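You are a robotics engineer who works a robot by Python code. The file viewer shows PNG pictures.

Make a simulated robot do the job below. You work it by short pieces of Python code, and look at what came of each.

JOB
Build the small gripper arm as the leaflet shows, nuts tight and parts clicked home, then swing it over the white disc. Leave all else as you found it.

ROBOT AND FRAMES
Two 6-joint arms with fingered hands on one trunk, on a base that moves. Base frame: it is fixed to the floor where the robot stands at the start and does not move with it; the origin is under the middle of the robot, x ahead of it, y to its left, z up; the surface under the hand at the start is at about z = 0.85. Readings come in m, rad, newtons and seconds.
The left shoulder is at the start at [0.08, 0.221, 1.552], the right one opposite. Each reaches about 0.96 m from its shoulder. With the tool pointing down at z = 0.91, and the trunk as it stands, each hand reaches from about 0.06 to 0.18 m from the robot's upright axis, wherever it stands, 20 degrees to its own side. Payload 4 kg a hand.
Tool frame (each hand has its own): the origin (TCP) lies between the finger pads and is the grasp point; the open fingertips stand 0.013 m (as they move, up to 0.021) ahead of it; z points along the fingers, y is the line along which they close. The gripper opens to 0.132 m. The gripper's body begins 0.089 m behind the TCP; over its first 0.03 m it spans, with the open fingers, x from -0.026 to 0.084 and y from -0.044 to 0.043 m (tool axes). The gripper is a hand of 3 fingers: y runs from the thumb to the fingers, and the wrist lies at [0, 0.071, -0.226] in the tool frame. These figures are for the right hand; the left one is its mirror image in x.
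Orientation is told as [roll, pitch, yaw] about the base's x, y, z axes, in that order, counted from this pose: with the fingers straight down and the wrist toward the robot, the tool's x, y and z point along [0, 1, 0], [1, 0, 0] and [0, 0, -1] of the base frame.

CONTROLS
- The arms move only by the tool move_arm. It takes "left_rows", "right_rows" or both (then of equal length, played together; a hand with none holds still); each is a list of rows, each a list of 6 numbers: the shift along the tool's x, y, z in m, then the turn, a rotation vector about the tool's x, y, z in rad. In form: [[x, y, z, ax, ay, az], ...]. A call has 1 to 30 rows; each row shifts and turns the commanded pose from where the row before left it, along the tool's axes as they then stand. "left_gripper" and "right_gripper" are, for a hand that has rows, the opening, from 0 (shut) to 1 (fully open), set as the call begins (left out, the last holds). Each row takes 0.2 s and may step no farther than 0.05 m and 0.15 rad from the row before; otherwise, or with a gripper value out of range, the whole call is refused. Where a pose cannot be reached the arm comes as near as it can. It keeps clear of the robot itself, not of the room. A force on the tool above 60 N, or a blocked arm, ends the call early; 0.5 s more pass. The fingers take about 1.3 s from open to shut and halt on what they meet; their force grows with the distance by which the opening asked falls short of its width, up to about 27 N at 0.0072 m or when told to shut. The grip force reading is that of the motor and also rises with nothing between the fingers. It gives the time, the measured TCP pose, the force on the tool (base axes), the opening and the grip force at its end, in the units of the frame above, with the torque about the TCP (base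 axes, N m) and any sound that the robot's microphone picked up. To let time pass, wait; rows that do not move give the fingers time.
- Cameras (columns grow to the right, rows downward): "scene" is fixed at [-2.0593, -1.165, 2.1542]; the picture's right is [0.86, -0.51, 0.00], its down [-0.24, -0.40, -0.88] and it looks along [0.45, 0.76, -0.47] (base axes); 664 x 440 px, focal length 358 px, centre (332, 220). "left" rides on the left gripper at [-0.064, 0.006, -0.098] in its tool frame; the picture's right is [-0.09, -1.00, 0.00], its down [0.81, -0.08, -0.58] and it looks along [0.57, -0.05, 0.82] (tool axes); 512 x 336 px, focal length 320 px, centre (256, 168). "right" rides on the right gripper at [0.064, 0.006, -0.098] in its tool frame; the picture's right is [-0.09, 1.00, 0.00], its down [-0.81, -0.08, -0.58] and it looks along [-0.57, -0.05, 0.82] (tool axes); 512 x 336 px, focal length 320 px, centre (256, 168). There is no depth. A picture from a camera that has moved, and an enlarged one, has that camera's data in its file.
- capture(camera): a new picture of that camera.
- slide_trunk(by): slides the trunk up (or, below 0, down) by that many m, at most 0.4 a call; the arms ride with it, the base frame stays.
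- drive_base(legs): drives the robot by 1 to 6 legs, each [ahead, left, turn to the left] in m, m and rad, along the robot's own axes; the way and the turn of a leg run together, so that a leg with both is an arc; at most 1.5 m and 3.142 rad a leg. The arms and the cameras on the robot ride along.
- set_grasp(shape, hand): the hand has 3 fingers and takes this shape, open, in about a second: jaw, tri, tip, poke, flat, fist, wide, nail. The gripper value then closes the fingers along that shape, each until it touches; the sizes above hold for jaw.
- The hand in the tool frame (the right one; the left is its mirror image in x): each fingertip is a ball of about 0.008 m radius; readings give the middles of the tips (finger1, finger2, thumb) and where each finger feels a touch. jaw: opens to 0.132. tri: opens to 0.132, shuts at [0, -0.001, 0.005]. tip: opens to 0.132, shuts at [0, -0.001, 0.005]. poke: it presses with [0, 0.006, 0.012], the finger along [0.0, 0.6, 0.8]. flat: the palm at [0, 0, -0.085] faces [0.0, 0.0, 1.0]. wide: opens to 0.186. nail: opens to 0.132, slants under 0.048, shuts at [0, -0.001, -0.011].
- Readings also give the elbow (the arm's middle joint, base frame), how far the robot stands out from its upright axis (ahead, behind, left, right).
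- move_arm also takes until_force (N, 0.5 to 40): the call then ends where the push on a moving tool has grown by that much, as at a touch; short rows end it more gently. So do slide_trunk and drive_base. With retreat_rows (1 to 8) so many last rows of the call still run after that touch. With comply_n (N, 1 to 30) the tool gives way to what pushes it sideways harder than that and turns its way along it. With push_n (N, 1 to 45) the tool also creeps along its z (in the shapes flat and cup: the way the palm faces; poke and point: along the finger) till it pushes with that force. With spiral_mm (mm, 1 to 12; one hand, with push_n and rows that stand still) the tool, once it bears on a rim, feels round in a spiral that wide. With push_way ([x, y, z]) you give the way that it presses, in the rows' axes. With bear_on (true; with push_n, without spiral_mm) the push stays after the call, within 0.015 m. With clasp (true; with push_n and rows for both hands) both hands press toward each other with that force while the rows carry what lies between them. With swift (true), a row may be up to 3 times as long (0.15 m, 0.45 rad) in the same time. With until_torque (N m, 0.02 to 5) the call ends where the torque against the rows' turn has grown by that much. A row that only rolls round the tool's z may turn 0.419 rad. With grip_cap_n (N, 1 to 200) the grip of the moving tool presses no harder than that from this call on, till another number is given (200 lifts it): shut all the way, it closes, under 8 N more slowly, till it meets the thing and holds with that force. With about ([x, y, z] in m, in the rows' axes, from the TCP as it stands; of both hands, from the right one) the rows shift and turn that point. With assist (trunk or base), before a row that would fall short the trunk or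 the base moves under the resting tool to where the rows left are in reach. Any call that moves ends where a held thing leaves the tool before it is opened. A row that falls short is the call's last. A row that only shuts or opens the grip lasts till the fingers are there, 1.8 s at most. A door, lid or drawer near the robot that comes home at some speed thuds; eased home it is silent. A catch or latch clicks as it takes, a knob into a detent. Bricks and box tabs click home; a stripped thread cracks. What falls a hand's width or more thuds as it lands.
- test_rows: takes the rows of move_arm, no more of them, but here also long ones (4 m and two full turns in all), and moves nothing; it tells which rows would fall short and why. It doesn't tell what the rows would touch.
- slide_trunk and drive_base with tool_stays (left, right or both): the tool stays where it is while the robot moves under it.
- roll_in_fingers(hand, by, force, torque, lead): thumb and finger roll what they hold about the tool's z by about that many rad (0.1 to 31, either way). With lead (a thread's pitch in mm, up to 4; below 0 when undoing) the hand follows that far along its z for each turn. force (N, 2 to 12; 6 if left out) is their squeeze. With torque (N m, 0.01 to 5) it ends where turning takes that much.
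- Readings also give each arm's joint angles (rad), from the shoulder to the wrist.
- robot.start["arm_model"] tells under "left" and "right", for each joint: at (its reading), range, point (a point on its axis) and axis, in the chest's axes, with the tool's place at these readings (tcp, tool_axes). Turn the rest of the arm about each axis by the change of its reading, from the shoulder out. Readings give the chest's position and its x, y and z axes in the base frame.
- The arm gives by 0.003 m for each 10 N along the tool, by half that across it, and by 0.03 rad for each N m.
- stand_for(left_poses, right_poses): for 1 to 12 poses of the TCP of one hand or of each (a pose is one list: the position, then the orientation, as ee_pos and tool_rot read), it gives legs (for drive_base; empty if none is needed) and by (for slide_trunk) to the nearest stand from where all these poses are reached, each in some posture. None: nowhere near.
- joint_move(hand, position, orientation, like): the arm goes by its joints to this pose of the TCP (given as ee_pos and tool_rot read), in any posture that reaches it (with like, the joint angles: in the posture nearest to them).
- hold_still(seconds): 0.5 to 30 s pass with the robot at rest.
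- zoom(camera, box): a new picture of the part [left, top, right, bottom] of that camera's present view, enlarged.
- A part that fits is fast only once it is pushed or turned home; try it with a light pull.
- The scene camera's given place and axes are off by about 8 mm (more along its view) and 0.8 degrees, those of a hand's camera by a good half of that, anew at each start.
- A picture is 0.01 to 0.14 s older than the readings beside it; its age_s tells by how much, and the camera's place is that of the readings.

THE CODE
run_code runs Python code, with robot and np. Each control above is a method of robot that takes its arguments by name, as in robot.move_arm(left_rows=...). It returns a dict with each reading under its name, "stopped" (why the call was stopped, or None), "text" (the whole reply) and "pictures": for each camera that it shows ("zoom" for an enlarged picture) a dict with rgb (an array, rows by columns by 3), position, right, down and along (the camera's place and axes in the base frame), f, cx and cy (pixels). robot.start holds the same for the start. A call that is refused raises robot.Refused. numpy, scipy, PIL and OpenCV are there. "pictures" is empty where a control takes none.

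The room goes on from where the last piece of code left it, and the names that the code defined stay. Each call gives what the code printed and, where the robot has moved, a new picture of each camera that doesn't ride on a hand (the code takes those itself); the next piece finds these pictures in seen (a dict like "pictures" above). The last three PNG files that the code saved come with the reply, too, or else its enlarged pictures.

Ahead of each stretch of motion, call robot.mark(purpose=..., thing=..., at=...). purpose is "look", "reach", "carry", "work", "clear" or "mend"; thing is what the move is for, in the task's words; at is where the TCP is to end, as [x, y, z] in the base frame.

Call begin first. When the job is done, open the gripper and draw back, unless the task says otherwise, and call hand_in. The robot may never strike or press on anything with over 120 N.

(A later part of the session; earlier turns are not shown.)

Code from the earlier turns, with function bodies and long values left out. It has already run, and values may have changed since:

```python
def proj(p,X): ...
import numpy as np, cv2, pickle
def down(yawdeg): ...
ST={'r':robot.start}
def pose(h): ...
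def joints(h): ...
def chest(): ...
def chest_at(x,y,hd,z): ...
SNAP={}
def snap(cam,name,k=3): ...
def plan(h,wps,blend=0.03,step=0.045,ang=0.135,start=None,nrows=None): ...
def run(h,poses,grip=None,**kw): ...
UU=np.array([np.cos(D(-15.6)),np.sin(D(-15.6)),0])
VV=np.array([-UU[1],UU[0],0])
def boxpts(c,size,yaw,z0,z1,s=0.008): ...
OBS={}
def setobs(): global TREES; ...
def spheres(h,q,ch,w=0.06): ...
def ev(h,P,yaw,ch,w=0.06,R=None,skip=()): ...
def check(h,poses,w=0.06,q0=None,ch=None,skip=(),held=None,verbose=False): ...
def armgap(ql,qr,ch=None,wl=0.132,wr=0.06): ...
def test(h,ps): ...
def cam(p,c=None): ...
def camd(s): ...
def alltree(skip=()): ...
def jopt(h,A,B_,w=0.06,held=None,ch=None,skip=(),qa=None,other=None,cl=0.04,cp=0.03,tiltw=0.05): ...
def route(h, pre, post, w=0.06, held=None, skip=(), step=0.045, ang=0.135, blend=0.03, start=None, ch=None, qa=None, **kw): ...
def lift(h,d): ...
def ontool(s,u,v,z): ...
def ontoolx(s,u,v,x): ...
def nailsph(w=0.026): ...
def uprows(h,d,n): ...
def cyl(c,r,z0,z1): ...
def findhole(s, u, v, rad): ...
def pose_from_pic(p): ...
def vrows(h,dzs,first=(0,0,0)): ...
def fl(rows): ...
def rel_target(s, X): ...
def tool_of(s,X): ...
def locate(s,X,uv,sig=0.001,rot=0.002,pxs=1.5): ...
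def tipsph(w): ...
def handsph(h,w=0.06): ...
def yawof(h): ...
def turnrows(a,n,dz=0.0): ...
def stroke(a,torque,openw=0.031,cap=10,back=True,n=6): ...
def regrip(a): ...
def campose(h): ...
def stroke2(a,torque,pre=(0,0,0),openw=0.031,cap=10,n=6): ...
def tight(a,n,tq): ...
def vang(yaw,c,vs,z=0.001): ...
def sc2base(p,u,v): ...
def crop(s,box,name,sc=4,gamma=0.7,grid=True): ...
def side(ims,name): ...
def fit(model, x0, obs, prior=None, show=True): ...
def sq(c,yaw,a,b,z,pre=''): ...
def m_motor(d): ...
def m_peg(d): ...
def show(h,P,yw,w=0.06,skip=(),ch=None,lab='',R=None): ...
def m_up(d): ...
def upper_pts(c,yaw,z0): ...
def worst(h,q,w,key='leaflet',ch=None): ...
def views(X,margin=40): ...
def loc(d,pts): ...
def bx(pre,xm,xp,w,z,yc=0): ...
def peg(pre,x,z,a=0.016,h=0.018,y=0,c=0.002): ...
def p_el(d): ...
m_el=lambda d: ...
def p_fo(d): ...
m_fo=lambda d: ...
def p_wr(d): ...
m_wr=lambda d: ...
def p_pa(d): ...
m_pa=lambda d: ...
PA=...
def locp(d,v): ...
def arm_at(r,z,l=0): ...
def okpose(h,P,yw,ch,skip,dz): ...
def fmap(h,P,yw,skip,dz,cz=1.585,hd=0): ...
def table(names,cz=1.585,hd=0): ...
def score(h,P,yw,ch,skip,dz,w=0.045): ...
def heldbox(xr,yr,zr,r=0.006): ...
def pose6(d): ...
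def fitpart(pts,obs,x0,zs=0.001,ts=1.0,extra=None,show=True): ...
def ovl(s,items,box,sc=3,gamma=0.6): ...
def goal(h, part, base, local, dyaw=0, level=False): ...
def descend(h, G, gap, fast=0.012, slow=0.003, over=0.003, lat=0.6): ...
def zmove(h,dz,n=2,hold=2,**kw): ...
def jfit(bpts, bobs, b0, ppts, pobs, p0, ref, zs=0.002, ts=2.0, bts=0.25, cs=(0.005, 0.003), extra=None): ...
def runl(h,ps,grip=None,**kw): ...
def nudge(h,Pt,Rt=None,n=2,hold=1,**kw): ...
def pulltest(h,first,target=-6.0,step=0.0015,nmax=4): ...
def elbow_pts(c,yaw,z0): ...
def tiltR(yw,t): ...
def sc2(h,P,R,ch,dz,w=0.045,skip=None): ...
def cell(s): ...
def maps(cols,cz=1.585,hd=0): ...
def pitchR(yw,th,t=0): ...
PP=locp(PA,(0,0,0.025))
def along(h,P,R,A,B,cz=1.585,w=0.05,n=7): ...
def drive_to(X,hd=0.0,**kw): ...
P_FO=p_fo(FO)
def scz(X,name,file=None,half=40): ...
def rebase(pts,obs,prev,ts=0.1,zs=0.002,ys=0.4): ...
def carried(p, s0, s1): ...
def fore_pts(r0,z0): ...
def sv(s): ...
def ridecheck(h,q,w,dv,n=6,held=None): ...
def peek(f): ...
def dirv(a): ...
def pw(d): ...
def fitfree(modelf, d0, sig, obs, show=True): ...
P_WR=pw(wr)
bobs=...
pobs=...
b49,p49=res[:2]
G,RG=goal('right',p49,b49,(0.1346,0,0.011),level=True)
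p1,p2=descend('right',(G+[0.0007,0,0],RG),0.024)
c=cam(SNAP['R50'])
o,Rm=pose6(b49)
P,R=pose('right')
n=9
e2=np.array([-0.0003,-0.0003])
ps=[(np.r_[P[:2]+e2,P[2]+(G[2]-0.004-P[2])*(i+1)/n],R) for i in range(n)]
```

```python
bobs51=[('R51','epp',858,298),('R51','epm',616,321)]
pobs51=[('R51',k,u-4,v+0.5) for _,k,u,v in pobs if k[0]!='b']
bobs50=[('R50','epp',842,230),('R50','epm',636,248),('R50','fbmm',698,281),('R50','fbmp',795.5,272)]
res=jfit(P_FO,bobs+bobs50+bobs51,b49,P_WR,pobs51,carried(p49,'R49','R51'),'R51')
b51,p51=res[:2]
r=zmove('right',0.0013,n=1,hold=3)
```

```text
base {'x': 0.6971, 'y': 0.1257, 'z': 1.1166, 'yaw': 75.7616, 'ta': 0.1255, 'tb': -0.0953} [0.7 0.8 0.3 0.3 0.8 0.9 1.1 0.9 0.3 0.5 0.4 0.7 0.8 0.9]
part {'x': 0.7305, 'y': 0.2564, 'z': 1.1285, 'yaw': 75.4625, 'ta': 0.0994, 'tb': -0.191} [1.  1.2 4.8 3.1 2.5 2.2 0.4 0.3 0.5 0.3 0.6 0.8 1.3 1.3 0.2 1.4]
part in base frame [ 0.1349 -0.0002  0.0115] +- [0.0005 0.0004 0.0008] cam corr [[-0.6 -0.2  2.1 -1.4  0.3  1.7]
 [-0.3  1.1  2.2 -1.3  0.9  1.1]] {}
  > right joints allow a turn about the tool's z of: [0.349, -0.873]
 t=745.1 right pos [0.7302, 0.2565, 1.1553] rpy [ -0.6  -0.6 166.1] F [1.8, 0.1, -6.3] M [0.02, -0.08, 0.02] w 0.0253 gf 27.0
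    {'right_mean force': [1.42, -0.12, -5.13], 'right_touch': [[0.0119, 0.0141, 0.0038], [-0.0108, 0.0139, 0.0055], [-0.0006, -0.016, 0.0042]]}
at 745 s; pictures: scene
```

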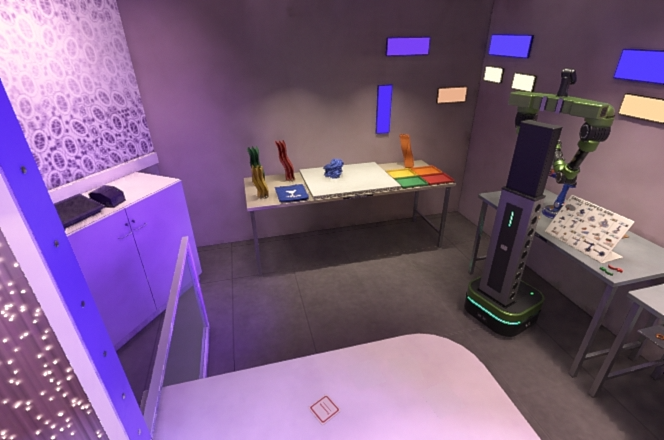

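```python
FRONT=75.4; EF=dirv(FRONT); EL=dirv(FRONT+90)
WB=dict(x=0.7303,y=0.2562,z=1.1272,yaw=75.5,ta=0,tb=0)
def onp(d,v):
    o,Rm=pose6(d); return o+Rm@np.array(v,float)
OBS['wrist2']=np.vstack([boxpts(onp(WB,(0,0,0))[:2],(0.030,0.029),FRONT,1.127,1.162),boxpts(onp(WB,(0,0,0))[:2],(0.01,0.01),FRONT,1.162,1.175,0.005),
   boxpts(onp(WB,(0.033,0,0))[:2],(0.036,0.027),FRONT,1.127,1.136),boxpts(onp(WB,(0.0363,0,0))[:2],(0.016,0.016),FRONT,1.136,1.154)]); setobs()
QP=onp(WB,(0.0363,0,0.009+0.025)); print(QP)
PB=dict(x=QP[0],y=QP[1],z=1.1362,yaw=75.5)
QG=onp(PB,(0.034,-0.0162,0.0057+0.015)); QR=onp(PB,(0.034,0.0162,0.0057+0.015))
PGf=np.array([0.2266,-0.4486,0.865]); PRf=np.array([0.2945,-0.5197,0.865])
cols=[('PPh',PP+[0,0,0.05],55.8,0.075,()),('PP',PP,55.8,0.07,('palm',)),('QPh',QP+[0,0,0.05],165.5,0.05,()),('QP',QP,165.5,0.05,('wrist2','fore')),
      ('PG',PGf,-16,0.035,('table',)),('PR',PRf,187,0.035,('table',)),('PR-',PRf,-173,0.035,('table',)),('QGh',QG+[0,0,0.04],165.5,0.02,())]
print(ev('right',PP,55.8,chest()))
for u in (0.10,0.14,0.18,0.22):
  for v in (0.12,0.18,0.24,0.30):
    X=u*UU+v*VV; ch=chest_at(X[0],X[1],0,1.585); s='u%.2f v%.2f '%(u,v)
    for n_,P_,yw,w_,sk in cols:
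        o=ev('right',P_,yw,ch,w=w_,skip=sk)
        s+=' | %s '%n_+('--' if o is None else 'm%.2f c%.3f%s'%(o[0],o[1][0],o[1][1][:3]))
    print(s)
```

```text
[0.7394 0.2913 1.1612]
(np.float64(0.16742866901700904), (np.float64(-0.0025183042437705236), 'leaflet'), array([-0.1403,  0.0918,  0.    ,  1.2632, -0.5073, -1.8397, -0.8331]))
u0.10 v0.12  | PPh m0.36 c0.030pal | PP -- | QPh m0.50 c0.037wri | QP m0.60 c0.119elb | PG m0.30 c0.038lea | PR m0.33 c0.071lea | PR- m0.33 c0.071lea | QGh m0.64 c0.031wri
u0.10 v0.18  | PPh m0.28 c0.030pal | PP -- | QPh m0.41 c0.037wri | QP m0.51 c0.119elb | PG m0.36 c0.038lea | PR m0.29 c0.071lea | PR- m0.29 c0.071lea | QGh m0.51 c0.031wri
u0.10 v0.24  | PPh m0.29 c0.029smo | PP m0.32 c0.026smo | QPh m0.35 c0.037wri | QP m0.46 c0.119elb | PG m0.41 c0.038lea | PR m0.26 c0.071lea | PR- m0.26 c0.071lea | QGh m0.44 c0.031wri
u0.10 v0.30  | PPh m0.33 c0.019smo | PP m0.51 c0.016smo | QPh m0.32 c0.037wri | QP m0.43 c0.119elb | PG m0.36 c0.038lea | PR -- | PR- -- | QGh m0.39 c0.031wri
u0.14 v0.12  | PPh m0.18 c0.030pal | PP m0.15 c0.045smo | QPh m0.42 c0.037wri | QP m0.52 c0.119elb | PG m0.36 c0.038lea | PR m0.23 c0.071lea | PR- m0.23 c0.071lea | QGh m0.54 c0.031wri
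u0.14 v0.18  | PPh m0.18 c0.030pal | PP m0.37 c0.037smo | QPh m0.34 c0.037wri | QP m0.44 c0.119elb | PG m0.37 c0.038lea | PR m0.20 c0.071lea | PR- m0.20 c0.071lea | QGh m0.44 c0.031wri
u0.14 v0.24  | PPh m0.21 c0.024lea | PP m0.37 c0.023lea | QPh m0.29 c0.037wri | QP m0.40 c0.119elb | PG m0.32 c0.038lea | PR m0.18 c0.071lea | PR- m0.18 c0.071lea | QGh m0.37 c0.031wri
u0.14 v0.30  | PPh m0.26 c0.018smo | PP m0.41 c0.017smo | QPh m0.26 c0.037wri | QP m0.37 c0.119elb | PG m0.29 c0.038lea | PR -- | PR- -- | QGh m0.33 c0.031wri
u0.18 v0.12  | PPh m0.09 c0.030pal | PP m0.27 c0.036lea | QPh m0.35 c0.037wri | QP m0.45 c0.119elb | PG m0.31 c0.038lea | PR m0.12 c0.071lea | PR- m0.12 c0.071lea | QGh m0.46 c0.031wri
u0.18 v0.18  | PPh m0.11 c0.020lea | PP m0.27 c0.017lea | QPh m0.28 c0.037wri | QP m0.38 c0.119elb | PG m0.27 c0.038lea | PR m0.11 c0.071lea | PR- m0.11 c0.071lea | QGh m0.37 c0.031wri
u0.18 v0.24  | PPh m0.15 c0.012lea | PP m0.30 c0.006lea | QPh m0.23 c0.037wri | QP m0.34 c0.115lea | PG m0.23 c0.038lea | PR m0.10 c0.071lea | PR- m0.10 c0.071lea | QGh m0.31 c0.031wri
u0.18 v0.30  | PPh m0.22 c0.013lea | PP m0.35 c0.006lea | QPh m0.20 c0.037wri | QP m0.32 c0.115lea | PG m0.21 c0.038lea | PR -- | PR- -- | QGh m0.27 c0.031wri
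u0.22 v0.12  | PPh m0.03 c0.024lea | PP m0.19 c0.021lea | QPh m0.29 c0.037wri | QP m0.39 c0.119elb | PG m0.19 c0.038lea | PR m0.02 c0.071lea | PR- m0.02 c0.071lea | QGh m0.39 c0.031wri
u0.22 v0.18  | PPh m0.06 c0.012lea | PP m0.20 c0.006lea | QPh m0.22 c0.037wri | QP m0.32 c0.113lea | PG m0.16 c0.038lea | PR m0.02 c0.071lea | PR- m0.02 c0.071lea | QGh m0.31 c0.031wri
u0.22 v0.24  | PPh m0.11 c0.005lea | PP m0.25 c-0.003lea | QPh m0.18 c0.037wri | QP m0.28 c0.098lea | PG m0.14 c0.038lea | PR m0.02 c0.071lea | PR- m0.02 c0.071lea | QGh m0.25 c0.031wri
u0.22 v0.30  | PPh m0.19 c0.006lea | PP m0.31 c-0.003lea | QPh m0.15 c0.037wri | QP m0.26 c0.096lea | PG m0.13 c0.038lea | PR -- | PR- -- | QGh m0.22 c0.031wri
at 745 s; pictures: none, as the robot has not moved
```

```python
C3=0.14*UU+0.19*VV; b=np.array(ST['r']['robot x, y, heading']); dv=np.r_[C3[:2]-b[:2],0]; print(C3,dv)
chC3=chest_at(C3[0],C3[1],0,1.585)
OBS['palm2']=np.vstack([boxpts(onp(PB,(0,0,0))[:2],(0.030,0.051),FRONT,1.136,1.168),boxpts(onp(PB,(0.052,0,0))[:2],(0.076,0.05),FRONT,1.136,1.16)]); setobs()
ridecheck('left',joints('left'),0.132,dv,n=6)
for P_,w_ in ((QP,0.05),(QP+[0,0,0.05],0.05),(QG+[0,0,0.04],0.02),(QP+[0.08,-0.03,0.05],0.05)):
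    o=ev('right',P_,165.5,chC3,w=w_); print(armgap(joints('left'),o[2],ch=chC3))
OBS.pop('palm2'); setobs()
P,R=pose('right')
rel=[(P+[0,0,-0.0015],R),(P+[0,0,0.012],R),(P+[0,0,0.03],R)]
st=rel[-1]
RP=down(55.8)
W=PP+[0,0,0.10]-dv
pre=[(st[0]+[0.004,-0.002,0.016],st[1]),(st[0]+[0.04,-0.012,0.02],st[1])]
ps=route('right',pre,[(W,down(62))],w=0.055,start=st)
allp=list(rel)+list(ps)
q=check('right',allp,w=0.055,verbose=True)
ridecheck('right',q,0.075,dv,n=6)
```

```text
[0.1859 0.1454 0.    ] [-0.1141  0.0246  0.    ]
left ride ['0.071 palm2', '0.065 palm2', '0.058 palm2', '0.057 palm2', '0.056 palm2', '0.056 palm2']
0.08556588923977909
0.08151454646116632
0.05595573999429315
0.12089040902372976
0 [0.7302 0.2565 1.1538] [-0.91  0.31  0.    1.8  -0.63 -1.75 -2.21] m0.25 c0.012 wrist2 e0.0000
1 [0.7302 0.2565 1.1673] [-0.91  0.33  0.    1.82 -0.63 -1.78 -2.23] m0.23 c0.012 wrist2 e0.0000
2 [0.7302 0.2565 1.1853] [-0.91  0.35  0.    1.85 -0.64 -1.82 -2.26] m0.19 c0.019 wrist2 e0.0000
3 [0.7477 0.2507 1.1998] [-0.87  0.39  0.    1.84 -0.63 -1.83 -2.3 ] m0.18 c0.015 wrist2 e0.0000
4 [0.7799 0.2229 1.2008] [-0.78  0.4   0.    1.82 -0.62 -1.82 -2.31] m0.18 c0.018 wrist2 e0.0000
5 [0.7962 0.1868 1.1905] [-0.71  0.38  0.    1.82 -0.64 -1.84 -2.26] m0.16 c0.036 fore e0.0000
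6 [0.809  0.1527 1.176 ] [-0.64  0.36  0.    1.81 -0.66 -1.85 -2.2 ] m0.16 c0.041 fore e0.0000
7 [0.8195 0.1204 1.1577] [-0.58  0.33  0.    1.79 -0.68 -1.85 -2.12] m0.16 c0.049 fore e0.0000
8 [0.828  0.09   1.1362] [-0.52  0.3   0.    1.77 -0.69 -1.84 -2.03] m0.17 c0.060 elbow e0.0000
9 [0.8346 0.0612 1.1125] [-0.47  0.27  0.    1.73 -0.71 -1.83 -1.93] m0.18 c0.055 smotor2 e0.0000
10 [0.8396 0.0342 1.0877] [-0.42  0.25  0.    1.68 -0.71 -1.81 -1.82] m0.19 c0.048 smotor2 e0.0000
11 [0.8432 0.009  1.0632] [-0.36  0.24  0.    1.63 -0.72 -1.8  -1.71] m0.20 c0.042 smotor2 e0.0000
12 [ 0.8457 -0.0146  1.0405] [-0.32  0.23  0.    1.57 -0.71 -1.8  -1.6 ] m0.21 c0.037 smotor2 e0.0000
13 [ 0.8474 -0.0367  1.0204] [-0.27  0.24  0.    1.51 -0.7  -1.81 -1.49] m0.20 c0.035 smotor2 e0.0000
14 [ 0.8487 -0.0576  1.0038] [-0.22  0.25  0.    1.44 -0.69 -1.82 -1.4 ] m0.19 c0.037 smotor2 e0.0000
15 [ 0.8497 -0.0775  0.9908] [-0.17  0.27  0.    1.38 -0.67 -1.84 -1.3 ] m0.16 c0.044 smotor2 e0.0000
16 [ 0.8505 -0.0967  0.9817] [-0.13  0.3   0.    1.31 -0.65 -1.87 -1.22] m0.13 c0.055 smotor2 e0.0000
17 [ 0.8512 -0.1126  0.9767] [-0.09  0.32  0.    1.26 -0.63 -1.9  -1.15] m0.10 c0.065 wall e0.0000
18 [ 0.8515 -0.1209  0.975 ] [-0.07  0.34  0.    1.23 -0.61 -1.92 -1.11] m0.08 c0.057 wall e0.0000
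right: 19 rows, ikerr 0.0000, margin 0.08 @18, clear 0.012 wrist2 @1, dq 0.11
right ride ['0.057 wall', '0.067 smotor2', '0.059 leaflet', '0.051 leaflet', '0.044 leaflet', '0.036 leaflet']
at 745 s; pictures: none, as the robot has not moved
```

```python
W=PP+[0,0,0.085]-dv
ps=route('right',pre,[(W,down(59))],w=0.06,start=st)
allp=list(rel)+list(ps)
q=check('right',allp,w=0.06); ridecheck('right',q,0.075,dv,n=6)
robot.mark(purpose='clear',thing='wrist',at=[float(v) for v in rel[-1][0]])
r=run('right',[rel[0]]*3,grip=0.048/0.132)
if ST['r']['right_width']>0.044:
    robot.mark(purpose='reach',thing='palm',at=[float(v) for v in PP])
    r=runl('right',allp[1:],grip=0.072/0.132)
    if not r['stopped']:
        drive_to(C3)
        snap('right','R52')
        c=cam(SNAP['R52'])
        P_PA=p_pa(PA); pa=dict(x=PA['x'],y=PA['y'],z=0.85,yaw=PA['yaw'])
        o,Rm=pose6(pa)
        for k,v in P_PA.items(): 
            if not k.endswith('c'): print(k,np.round(proj(c,o+Rm@np.array(v)),0),end='; ')
```

```text
right: 19 rows, ikerr 0.0000, margin 0.10 @18, clear 0.014 wrist2 @1, dq 0.12
right ride ['0.053 wall', '0.062 palm', '0.060 smotor2', '0.052 leaflet', '0.043 leaflet', '0.034 leaflet']
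  > right joints allow a turn about the tool's z of: [0.349, -0.873]
 t=746.3 right pos [0.7314, 0.2555, 1.1545] rpy [ -0.5  -0.7 166.1] F [0.4, -0.1, 1.0] M [-0.03, 0.0, -0.02] w 0.0471 gf 0.2
    {'right_mean force': [-0.17, 0.14, -0.5]}
  > right joints allow a turn about the tool's z of: [0.175, -1.92]
 t=751.0 right pos [0.8504, -0.1218, 0.958] rpy [ 0.2 -0.1 58.8] F [0.7, 0.6, 0.0] M [0.02, 0.03, 0.0] w 0.0715 gf 0.0
 t=753.1 left pos [0.7769, 0.4734, 1.0792] rpy [  0.1  -0.3 150.7] F [-0.1, 0.5, 0.6] M [0.03, 0.02, -0.04] w 0.132 gf 0.1
 t=753.1 right pos [0.7355, -0.0967, 0.9567] rpy [ 0.1 -0.1 59. ] F [0.4, 0.1, 0.1] M [0.01, 0.0, 0.02] w 0.0715 gf 0.1
base [0.1784 0.1423 0.014 ] u,v [0.1336 0.185 ] chest [0.1864, 0.1434, 1.5838]
tpp [891. 336.]; tpm [631. 345.]; tmm [610. 191.]; tmp [897. 179.]; bpp [877. 274.]; bpm [648. 282.]; bmm [632. 142.]; bmp [881. 132.]; spp [876. 392.]; spm [659. 400.]; smm [646. 293.]; smp [879. 284.]; rpp [874. 381.]; rpm [661. 388.]; rmm [648. 282.]; rmp [877. 274.]; ppp [833. 554.]; ppm [716. 558.]; pmm [701. 398.]; pmp [833. 394.]; qpp [832. 541.]; qpm [717. 544.]; qmm [703. 387.]; qmp [832. 382.]; lbpp [849. 356.]; lbpm [824. 357.]; lbmm [824. 334.]; lbmp [849. 333.]; lspp [853. 383.]; lspm [827. 384.]; lsmm [826. 361.]; lsmp [853. 360.]; ltpp [846. 381.]; ltpm [834. 381.]; ltmm [834. 370.]; ltmp [846. 370.]; rbpp [707. 361.]; rbpm [682. 362.]; rbmm [680. 339.]; rbmp [705. 338.]; rspp [704. 388.]; rspm [678. 389.]; rsmm [675. 366.]; rsmp [701. 365.]; rtpp [696. 386.]; rtpm [683. 386.]; rtmm [682. 375.]; rtmp [695. 375.]; o [772. 528.];
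at 753 s; pictures: scene, R52.png
```

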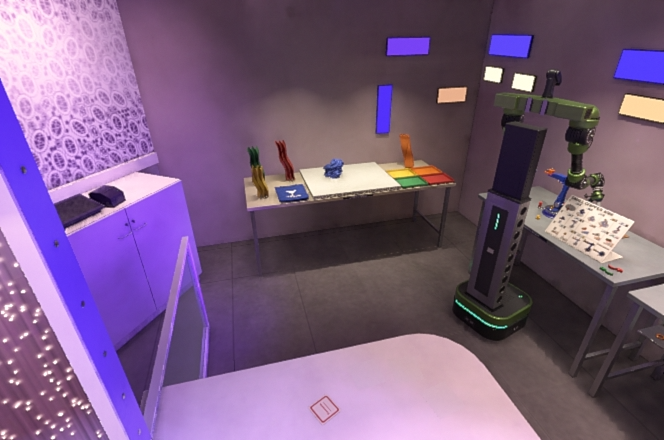

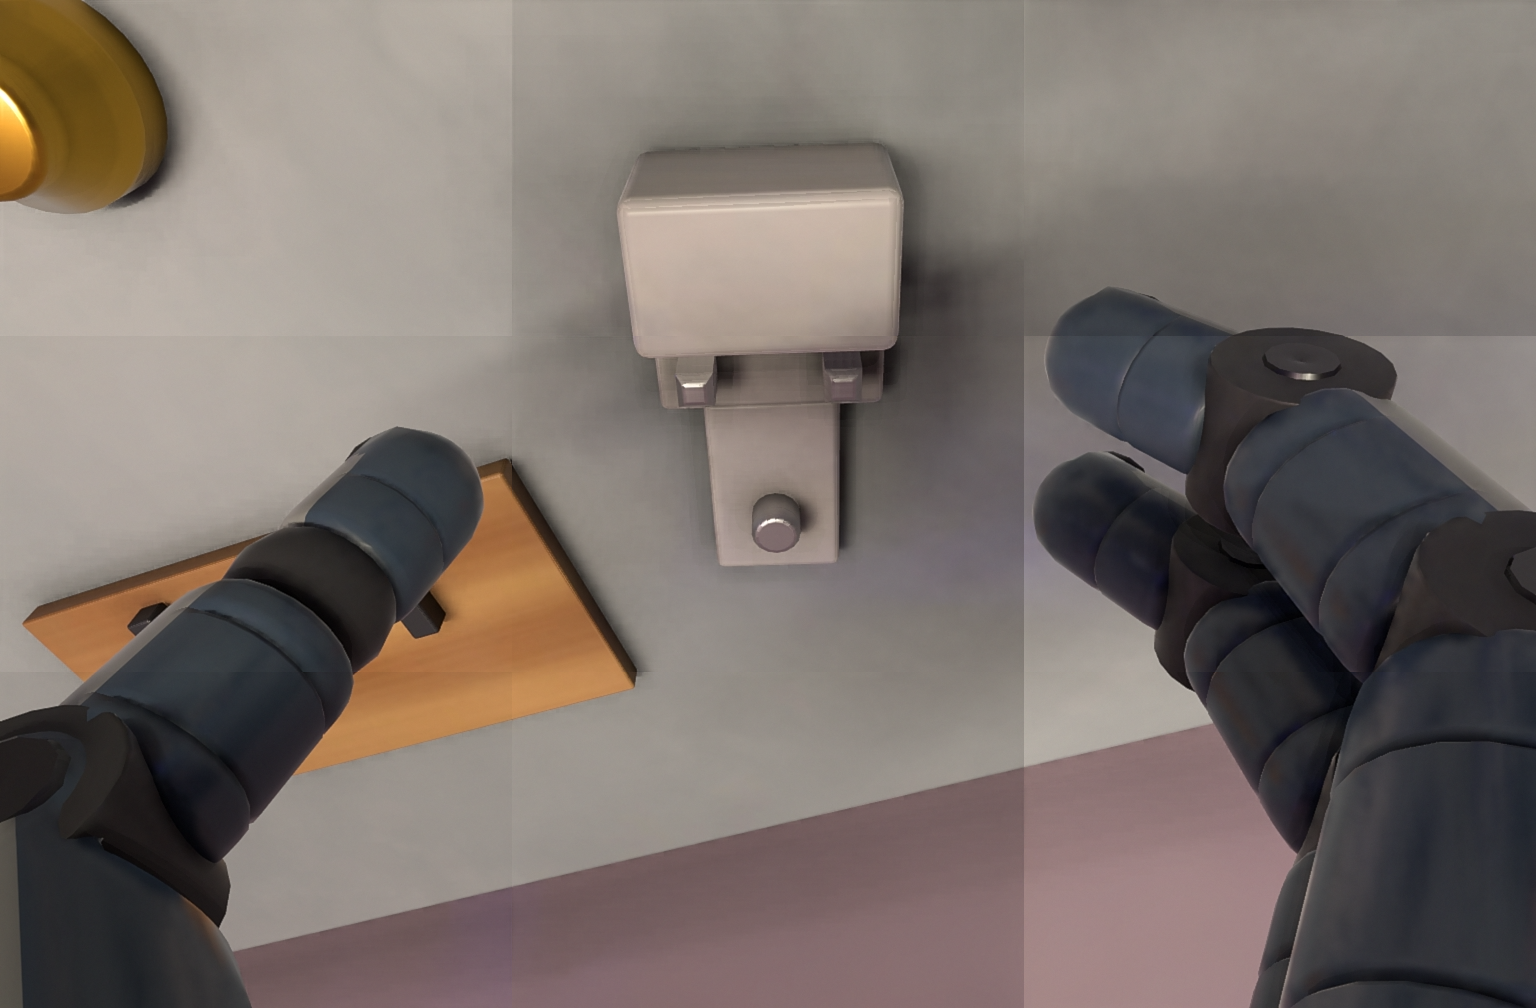

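```python
crop('R52',(600,125,920,425),'a.png',sc=4,gamma=0.9)
crop('R52',(640,330,900,590),'b.png',sc=4,gamma=0.8)
print(np.round(np.array(ST['r']['robot x, y, heading']),4))
```

```text
[0.1784 0.1423 0.014 ]
at 753 s; pictures: a.png, b.png
```

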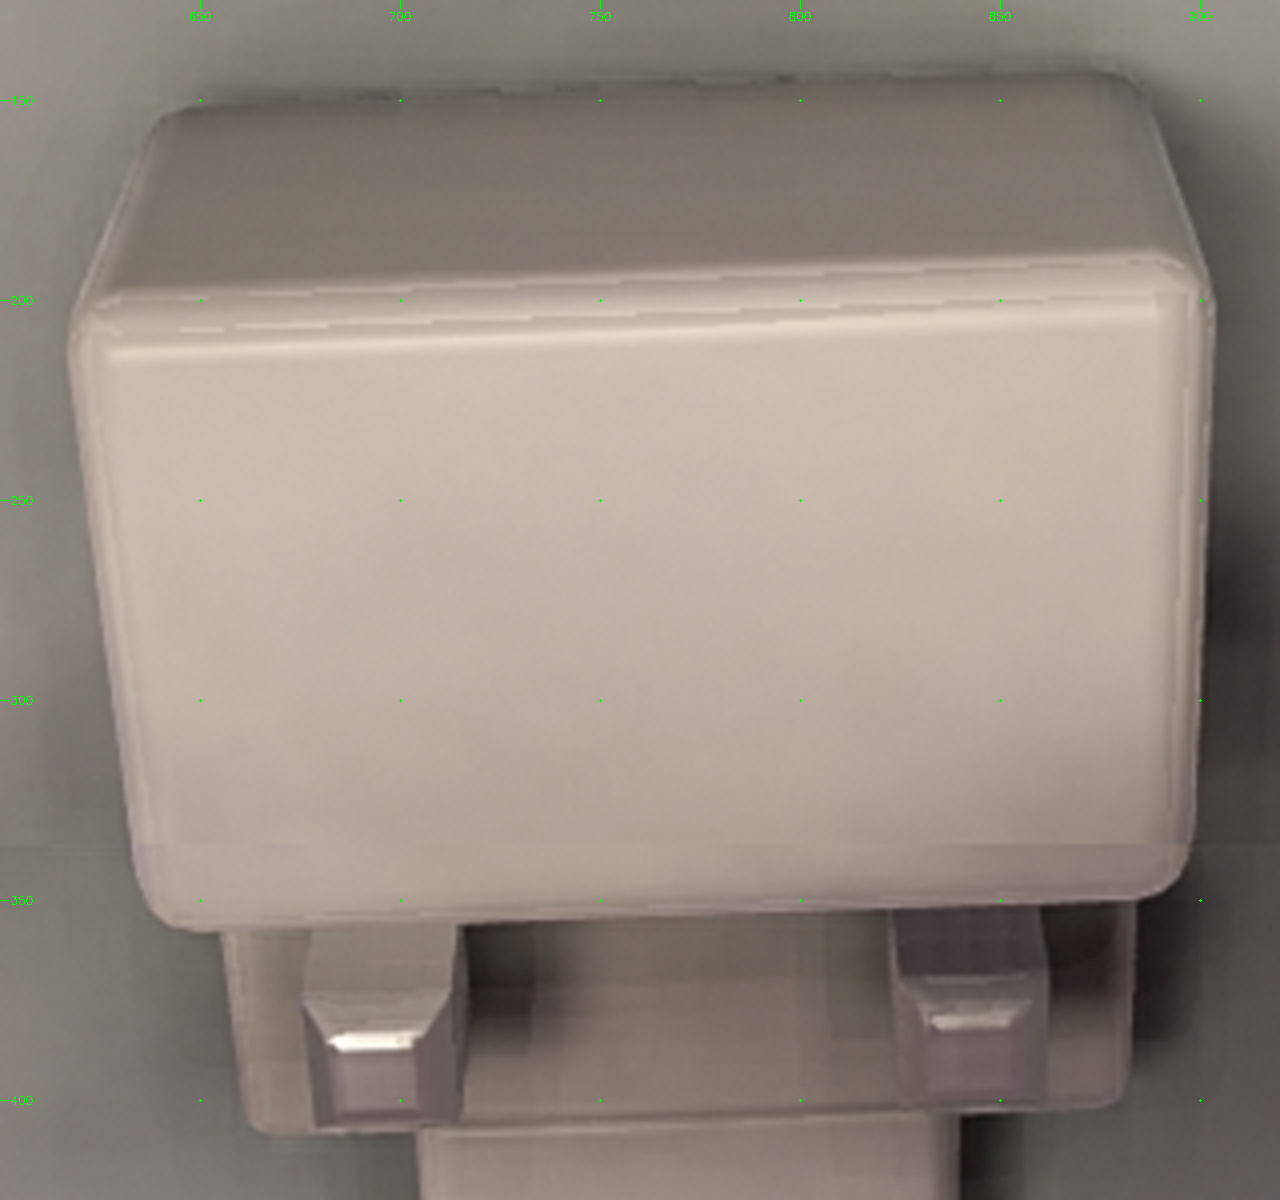

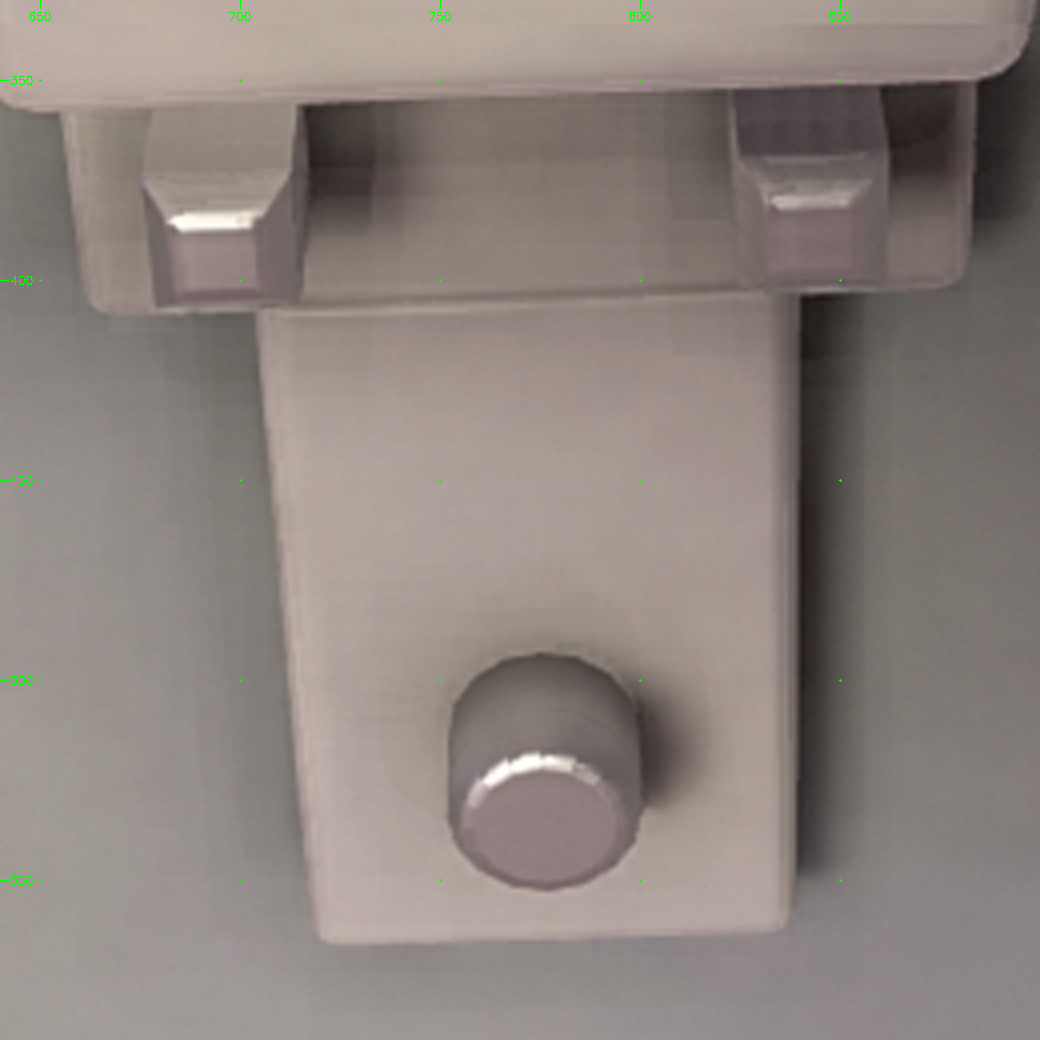

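```python
def ppa(d):
    return {**bx('t',-d['bl']/2,d['bl']/2,d['bw'],d['bh']),**bx('b',-d['bl']/2,d['bl']/2,d['bw'],0),
      **bx('s',d['bl']/2,d['ls'],d['sw'],d['ph']),**bx('p',d['ls'],d['lf'],d['pw'],d['ph']),**bx('q',d['ls'],d['lf'],d['pw'],0),
      **peg('l',d['xs'],d['ph'],d['sa'],d['sh'],d['ys'],0.002),**peg('r',d['xs'],d['ph'],d['sa'],d['sh'],-d['ys'],0.002),'o':(d['xo'],0,d['ph']+d['oh']),'ob':(d['xo'],0,d['ph'])}
obsP=[('R52',k,u,v) for k,u,v in [('tmm',616,205),('tmp',904,192),('tpp',898,349),('tpm',636,359),('bmm',638,151),('bmp',886,141),('spp',882,401),('spm',662,409),('ppp',838,563),('ppm',719,566),
  ('rsmm',675.5,374.5),('rsmp',713.5,373),('rspp',715,405),('rspm',679,406.5),('lsmm',825,369.5),('lsmp',862,368),('lspp',861,400),('lspm',826,401.5),('o',776,535)]]
d0={**{k:PA[k] for k in ('x','y','yaw','bl','bw','bh','ls','lf','pw','ph','xs','ys','sh','xo','oh')},'z':0.85,'sa':0.008,'sw':0.050,'ta':0,'tb':0}
pa=fitfree(ppa,d0,dict(x=.005,y=.005,z=.001,yaw=2,bl=.001,bw=.0007,bh=.0007,ls=.001,lf=.001,pw=.001,ph=.0005,xs=.001,ys=.0005,sa=.0005,sh=.001,sw=.002,xo=.001,oh=.001),obsP)
P_PA=ppa(pa)
RP=down(pa['yaw']+90)
G=np.array([pa['x'],pa['y'],0.8765])+0.0005*dirv(pa['yaw'])
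ps=plan('right',[(G+[0,0,0.04],RP),(G,RP)],step=0.02,blend=0.01)
check('right',ps,w=0.072,skip=('palm',))
r=run('right',ps,until_force=8)
print(G-pose('right')[0])
snap('right','R53')
c=cam(SNAP['R53']); o,Rm=pose6(pa)
for k in ['tmm','tmp','tpp','tpm','bmm','bmp','ppp','ppm','o','rspm','lspp']: print(k,np.round(proj(c,o+Rm@np.array(P_PA[k])),0),end='; ')
```

```text
{'x': '0.7396(0.0003)', 'y': '-0.0966(0.0002)', 'z': '0.8504(0.0009)', 'yaw': '-34.1903(0.0994)', 'bl': '0.0306(0.0003)', 'bw': '0.0512(0.0003)', 'bh': '0.0330(0.0006)', 'ls': '0.0422(0.0004)', 'lf': '0.0905(0.0005)', 'pw': '0.0314(0.0004)', 'ph': '0.0057(0.0005)', 'xs': '0.0304(0.0006)', 'ys': '0.0161(0.0001)', 'sa': '0.0079(0.0001)', 'sh': '0.0152(0.0009)', 'sw': '0.0518(0.0005)', 'xo': '0.0694(0.0011)', 'oh': '0.0152(0.0013)'}
  res [1.5 0.3 0.7 0.7 1.1 0.7 0.3 0.4 0.4 0.4 0.6 0.9 0.3 0.5 0.4 0.2 0.7 0.5 0.8]
right: 6 rows, ikerr 0.0000, margin 0.13 @0, clear 0.031 leaflet @1, dq 0.09
  > right joints allow a turn about the tool's z of: [0.524, -1.92]
 t=756.8 right pos [0.7376, -0.0957, 0.8777] rpy [-0.1  0.3 55.9] F [0.8, 0.6, -0.2] M [-0.01, -0.04, -0.04] w 0.0715 gf 0.2
[ 0.0024 -0.0012 -0.0012]
tmm [519. 429.]; tmp [984. 393.]; tpp [975. 606.]; tpm [577. 631.]; bmm [571. 306.]; bmp [942. 275.]; ppp [889. 804.]; ppm [729. 812.]; o [802. 805.]; rspm [655. 657.]; lspp [918. 640.];
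at 757 s; pictures: scene, R53.png
```

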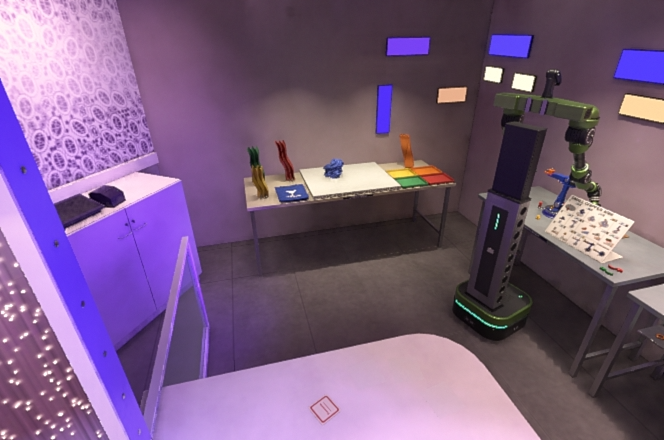

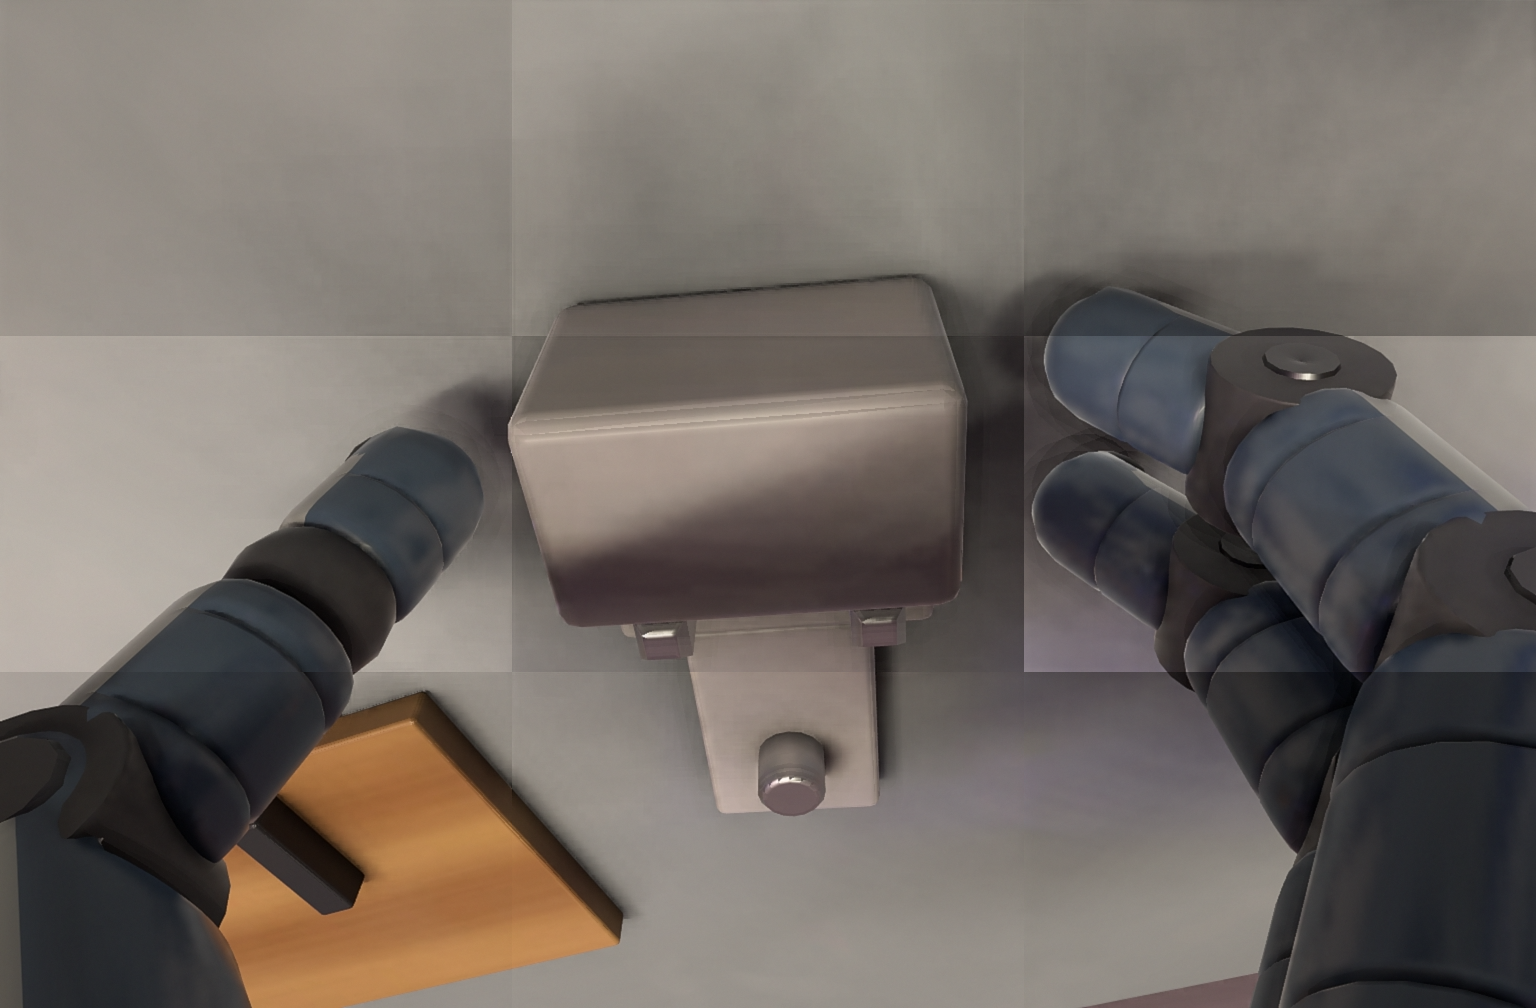

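```python
obs=[('R53',k,u,v) for k,u,v in [('tmm',505,427),('tmp',968,393),('tpp',961,604),('tpm',563,629),('bmm',566,306),('bmp',930,275),('ppp',878,806),('ppm',718,813),('o',791.5,798),('rspm',641,658),('lspp',905,642)]]
pa2=fitfree(ppa,pa,dict(x=.005,y=.005,z=.002,yaw=2,bh=.0007,oh=.002,xo=.002,sh=.001,xs=.001),obs)
P,R=pose('right')
e=np.array([pa2['x'],pa2['y'],P[2]])-P; print(e)
Pt=P+e+0.0003*dirv(pa['yaw'])+[0,0,-0.0005]
r=run('right',[(Pt,R)]*4,grip=0.0)
snap('right','R54')
```

```text
{'x': '0.7386(0.0001)', 'y': '-0.0980(0.0001)', 'z': '0.8505(0.0002)', 'yaw': '-34.4709(0.0798)', 'bh': '0.0325(0.0002)', 'oh': '0.0136(0.0012)', 'xo': '0.0694(0.0015)', 'sh': '0.0155(0.0005)', 'xs': '0.0302(0.0005)'}
  res [0.1 0.8 0.7 0.5 7.  1.1 1.4 0.6 1.1 0.8 1. ]
[ 0.001  -0.0023  0.    ]
  > right joints allow a turn about the tool's z of: [0.524, -1.92]
 t=758.9 right pos [0.7402, -0.098, 0.8771] rpy [-0.1  0.2 55.9] F [0.5, 0.5, 0.4] M [0.0, 0.04, -0.03] w 0.0472 gf 27.1
    {'right_mean force': [0.01, -0.14, 0.13], 'right_touch': [[0.0124, 0.0265, 0.0048], [-0.0109, 0.0271, 0.0054], [-0.0004, -0.0253, 0.0031]]}
at 759 s; pictures: scene, R54.png
```

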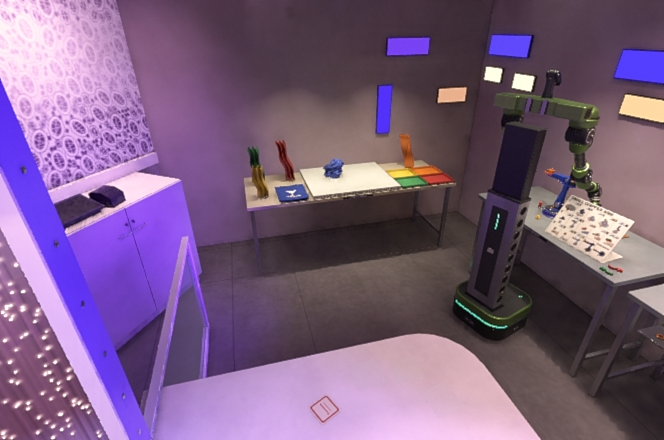

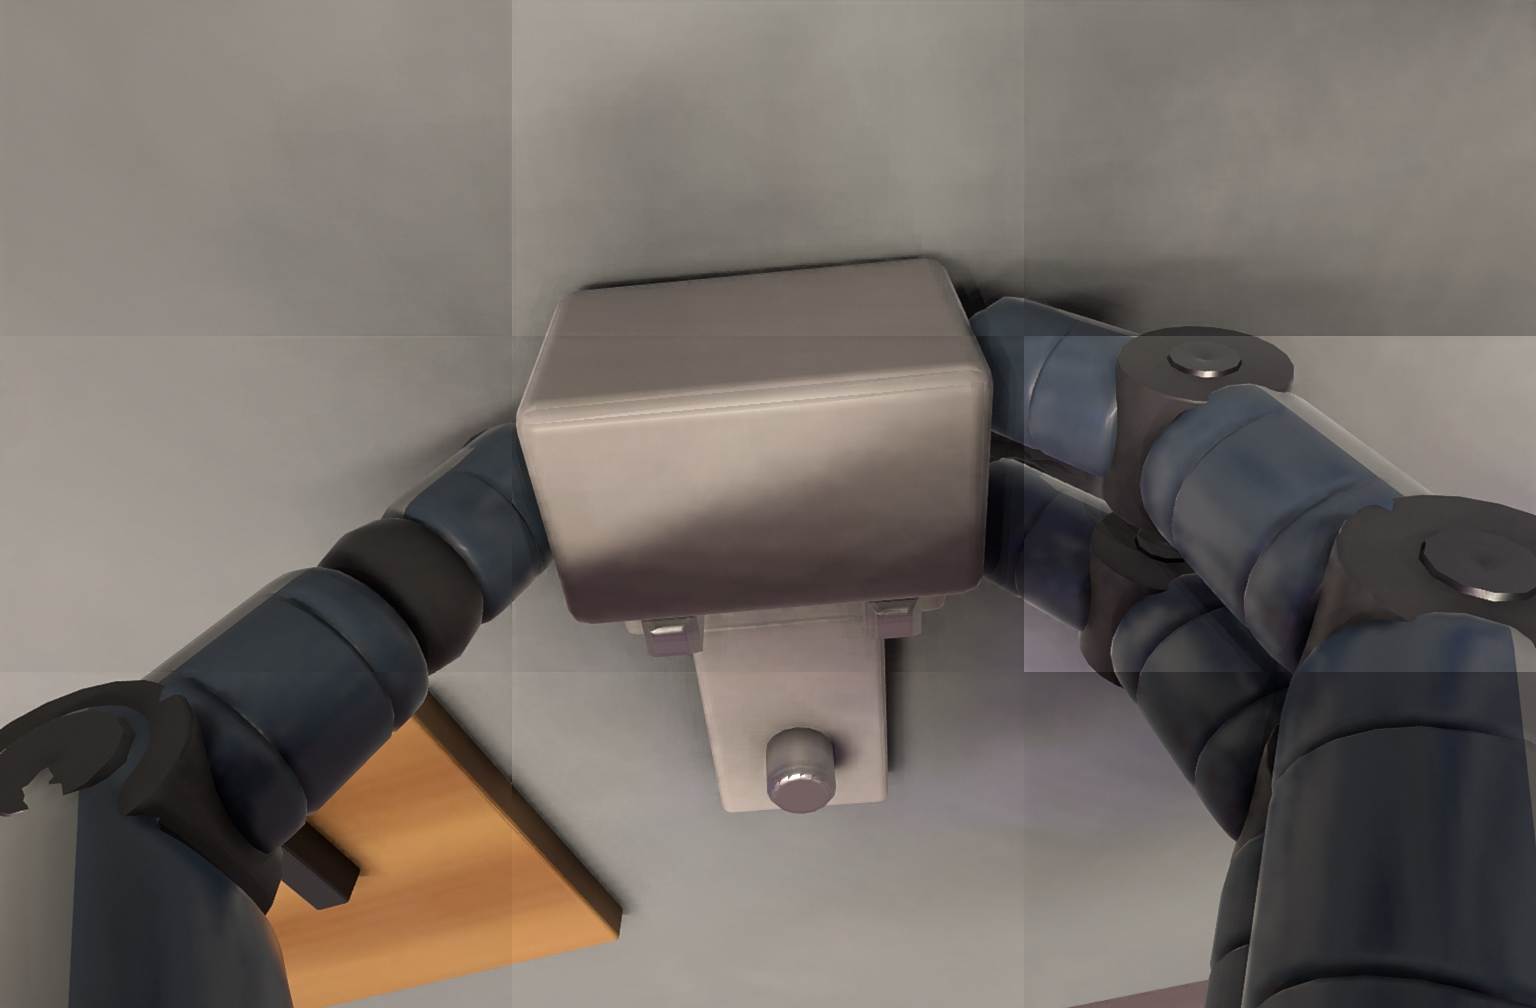

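```python
pa2['oh']=0.0145; P_PA=ppa(pa2)
obs=[('R54',k,u,v) for k,u,v in [('tmm',514,414),('tmp',992,372),('tpp',982,592),('tpm',573,625),('bmm',562,293),('bmp',943,256),('ppp',887,801),('ppm',724,812),('o',801,795),('rspm',650,654),('lspp',920,634)]]
pa3=fitpart(P_PA,obs,{k:pa2[k] for k in ('x','y','z','yaw','ta','tb')},ts=1.5)
G,RG=goal('right',pa3,WB,(0.0363,0,0.009),level=True); print(G,RG)
OBS.pop('palm',None); setobs()
held=np.vstack([heldbox((-0.016,0.016),(-0.026,0.026),(-0.006,0.027)),heldbox((-0.09,-0.016),(-0.02,0.02),(0.006,0.027))])
P,R=pose('right')
pre=[(P+[0,0,0.015],R),(P+[0.004,0,0.035],R)]
post=[(G+[0.03,-0.008,0.052],RG),(G+[0,0,0.05],RG)]
ps=route('right',pre,post,w=0.05,held=held,ang=0.14)
q=check('right',ps,w=0.05,held=held,verbose=True); test('right',ps)
```

```text
{'ta': '-1.17(0.13)', 'tb': '0.69(0.12)', 'x': '0.7406(0.0001)', 'y': '-0.0961(0.0001)', 'z': '0.8511(0.0002)', 'yaw': '-34.39(0.07)'}
  res [0.3 1.  0.5 0.9 0.5 1.7 0.6 0.7 4.6 0.3 1.1]
[0.7419 0.2915 1.1622] [[-0.2451 -0.9693 -0.0189]
 [-0.9695  0.2451  0.0054]
 [-0.0006  0.0197 -0.9998]]
0 [ 0.743  -0.0965  0.9021] [-0.06  0.46  0.    0.83 -0.54 -1.74 -0.88] m0.27 c0.035 leaflet e0.0000
1 [ 0.7521 -0.0814  0.9387] [-0.08  0.42  0.    1.   -0.56 -1.81 -1.02] m0.20 c0.030 smotor2 e0.0000
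2 [ 0.7608 -0.0619  0.9683] [-0.12  0.41  0.    1.11 -0.58 -1.83 -1.16] m0.17 c0.028 smotor2 e0.0000
3 [ 0.7692 -0.0413  0.9974] [-0.15  0.41  0.    1.2  -0.6  -1.85 -1.29] m0.16 c0.035 smotor2 e0.0000
4 [ 0.7775 -0.0195  1.0254] [-0.19  0.42  0.    1.26 -0.62 -1.86 -1.41] m0.15 c0.038 elbow e0.0000
5 [0.7853 0.0035 1.0522] [-0.24  0.44  0.    1.31 -0.64 -1.86 -1.52] m0.15 c0.030 smotor2 e0.0000
6 [0.7924 0.0279 1.0778] [-0.28  0.47  0.    1.35 -0.66 -1.85 -1.63] m0.16 c0.033 smotor2 e0.0000
7 [0.7985 0.0535 1.1021] [-0.33  0.49  0.    1.37 -0.67 -1.84 -1.73] m0.17 c0.048 elbow e0.0000
8 [0.8033 0.0805 1.1249] [-0.38  0.52  0.    1.39 -0.68 -1.82 -1.82] m0.18 c0.046 elbow e0.0000
9 [0.8065 0.1087 1.1461] [-0.42  0.56  0.    1.4  -0.68 -1.8  -1.91] m0.21 c0.043 fore e0.0000
10 [0.8076 0.138  1.1654] [-0.47  0.59  0.    1.4  -0.68 -1.78 -2.  ] m0.23 c0.041 fore e0.0000
11 [0.8063 0.1682 1.1823] [-0.52  0.62  0.    1.4  -0.67 -1.75 -2.08] m0.26 c0.043 fore e0.0000
12 [0.8021 0.199  1.1962] [-0.57  0.64  0.    1.4  -0.65 -1.72 -2.16] m0.29 c0.041 wrist2 e0.0000
13 [0.7945 0.23   1.2066] [-0.61  0.66  0.    1.4  -0.62 -1.69 -2.23] m0.32 c0.031 wrist2 e0.0000
14 [0.783  0.2607 1.2124] [-0.66  0.67  0.    1.4  -0.58 -1.66 -2.3 ] m0.35 c0.023 wrist2 e0.0000
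15 [0.76   0.2859 1.2133] [-0.71  0.65  0.    1.44 -0.55 -1.65 -2.34] m0.36 c0.021 wrist2 e0.0000
16 [0.7419 0.2915 1.2122] [-0.73  0.62  0.    1.48 -0.56 -1.68 -2.33] m0.33 c0.021 wrist2 e0.0000
right: 17 rows, ikerr 0.0000, margin 0.15 @4, clear 0.021 wrist2 @16, dq 0.19
  test: every row is in reach
at 759 s; pictures: scene
```

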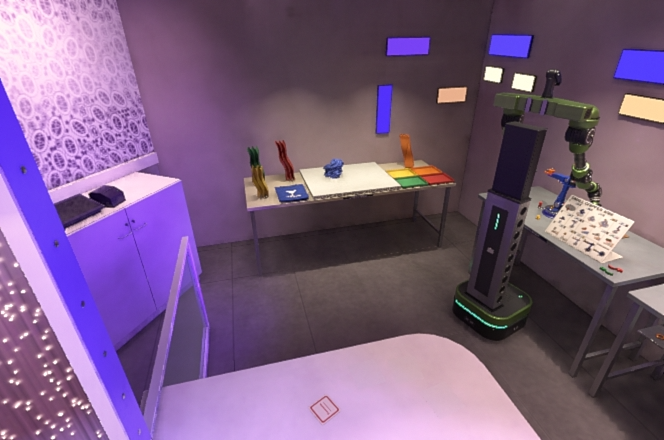

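```python
Sl=spheres('left',joints('left'),chest(),0.132)
SL=np.vstack(Sl)
def gap_other(ps,held,SO):
    m=9
    for P_,R_ in ps:
        H=held[:,:3]@R_.T+P_
        d=np.linalg.norm(H[:,None]-SO[None,:,:3],axis=2)-held[:,3][:,None]-SO[None,:,3]
        m=min(m,d.min())
    return m
g=gap_other(list(ps)+[(G,RG)],held,SL); print('gap to left hand',g)
if g>0.025:
    robot.mark(purpose='carry',thing='palm',at=[float(v) for v in G])
    r=run('right',ps)
    snap('right','R55')
    c=cam(SNAP['R55']); o,Rm=pose6(WB)
    for k in ['tmm','tmp','tpp','tpm','lbmm','lbmp','lsmm','lsmp','lspp','lspm','fsmm','fsmp','ftmm','ftmp']: print(k,np.round(proj(c,o+Rm@np.array(P_WR[k])),0),end='; ')
```

```text
gap to left hand 0.041963000017824256
  > right joints allow a turn about the tool's z of: [0.698, -0.698]
 t=763.6 right pos [0.7405, 0.2906, 1.2133] rpy [ -0.3  -1.1 165.9] F [-0.4, 0.5, -0.8] M [-0.03, 0.01, 0.0] w 0.047 gf 27.3
    {'right_touch': [[0.0129, 0.0268, 0.0061], [-0.0111, 0.0264, 0.0049], [0.0001, -0.0246, 0.0021]]}
tmm [630. -26.]; tmp [845. -48.]; tpp [854. 180.]; tpm [664. 198.]; lbmm [709.  49.]; lbmp [781.  42.]; lsmm [707.  64.]; lsmp [783.  57.]; lspp [789. 135.]; lspm [716. 143.]; fsmm [718. 252.]; fsmp [813. 243.]; ftmm [731. 267.]; ftmp [802. 260.];
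at 764 s; pictures: scene, R55.png
```

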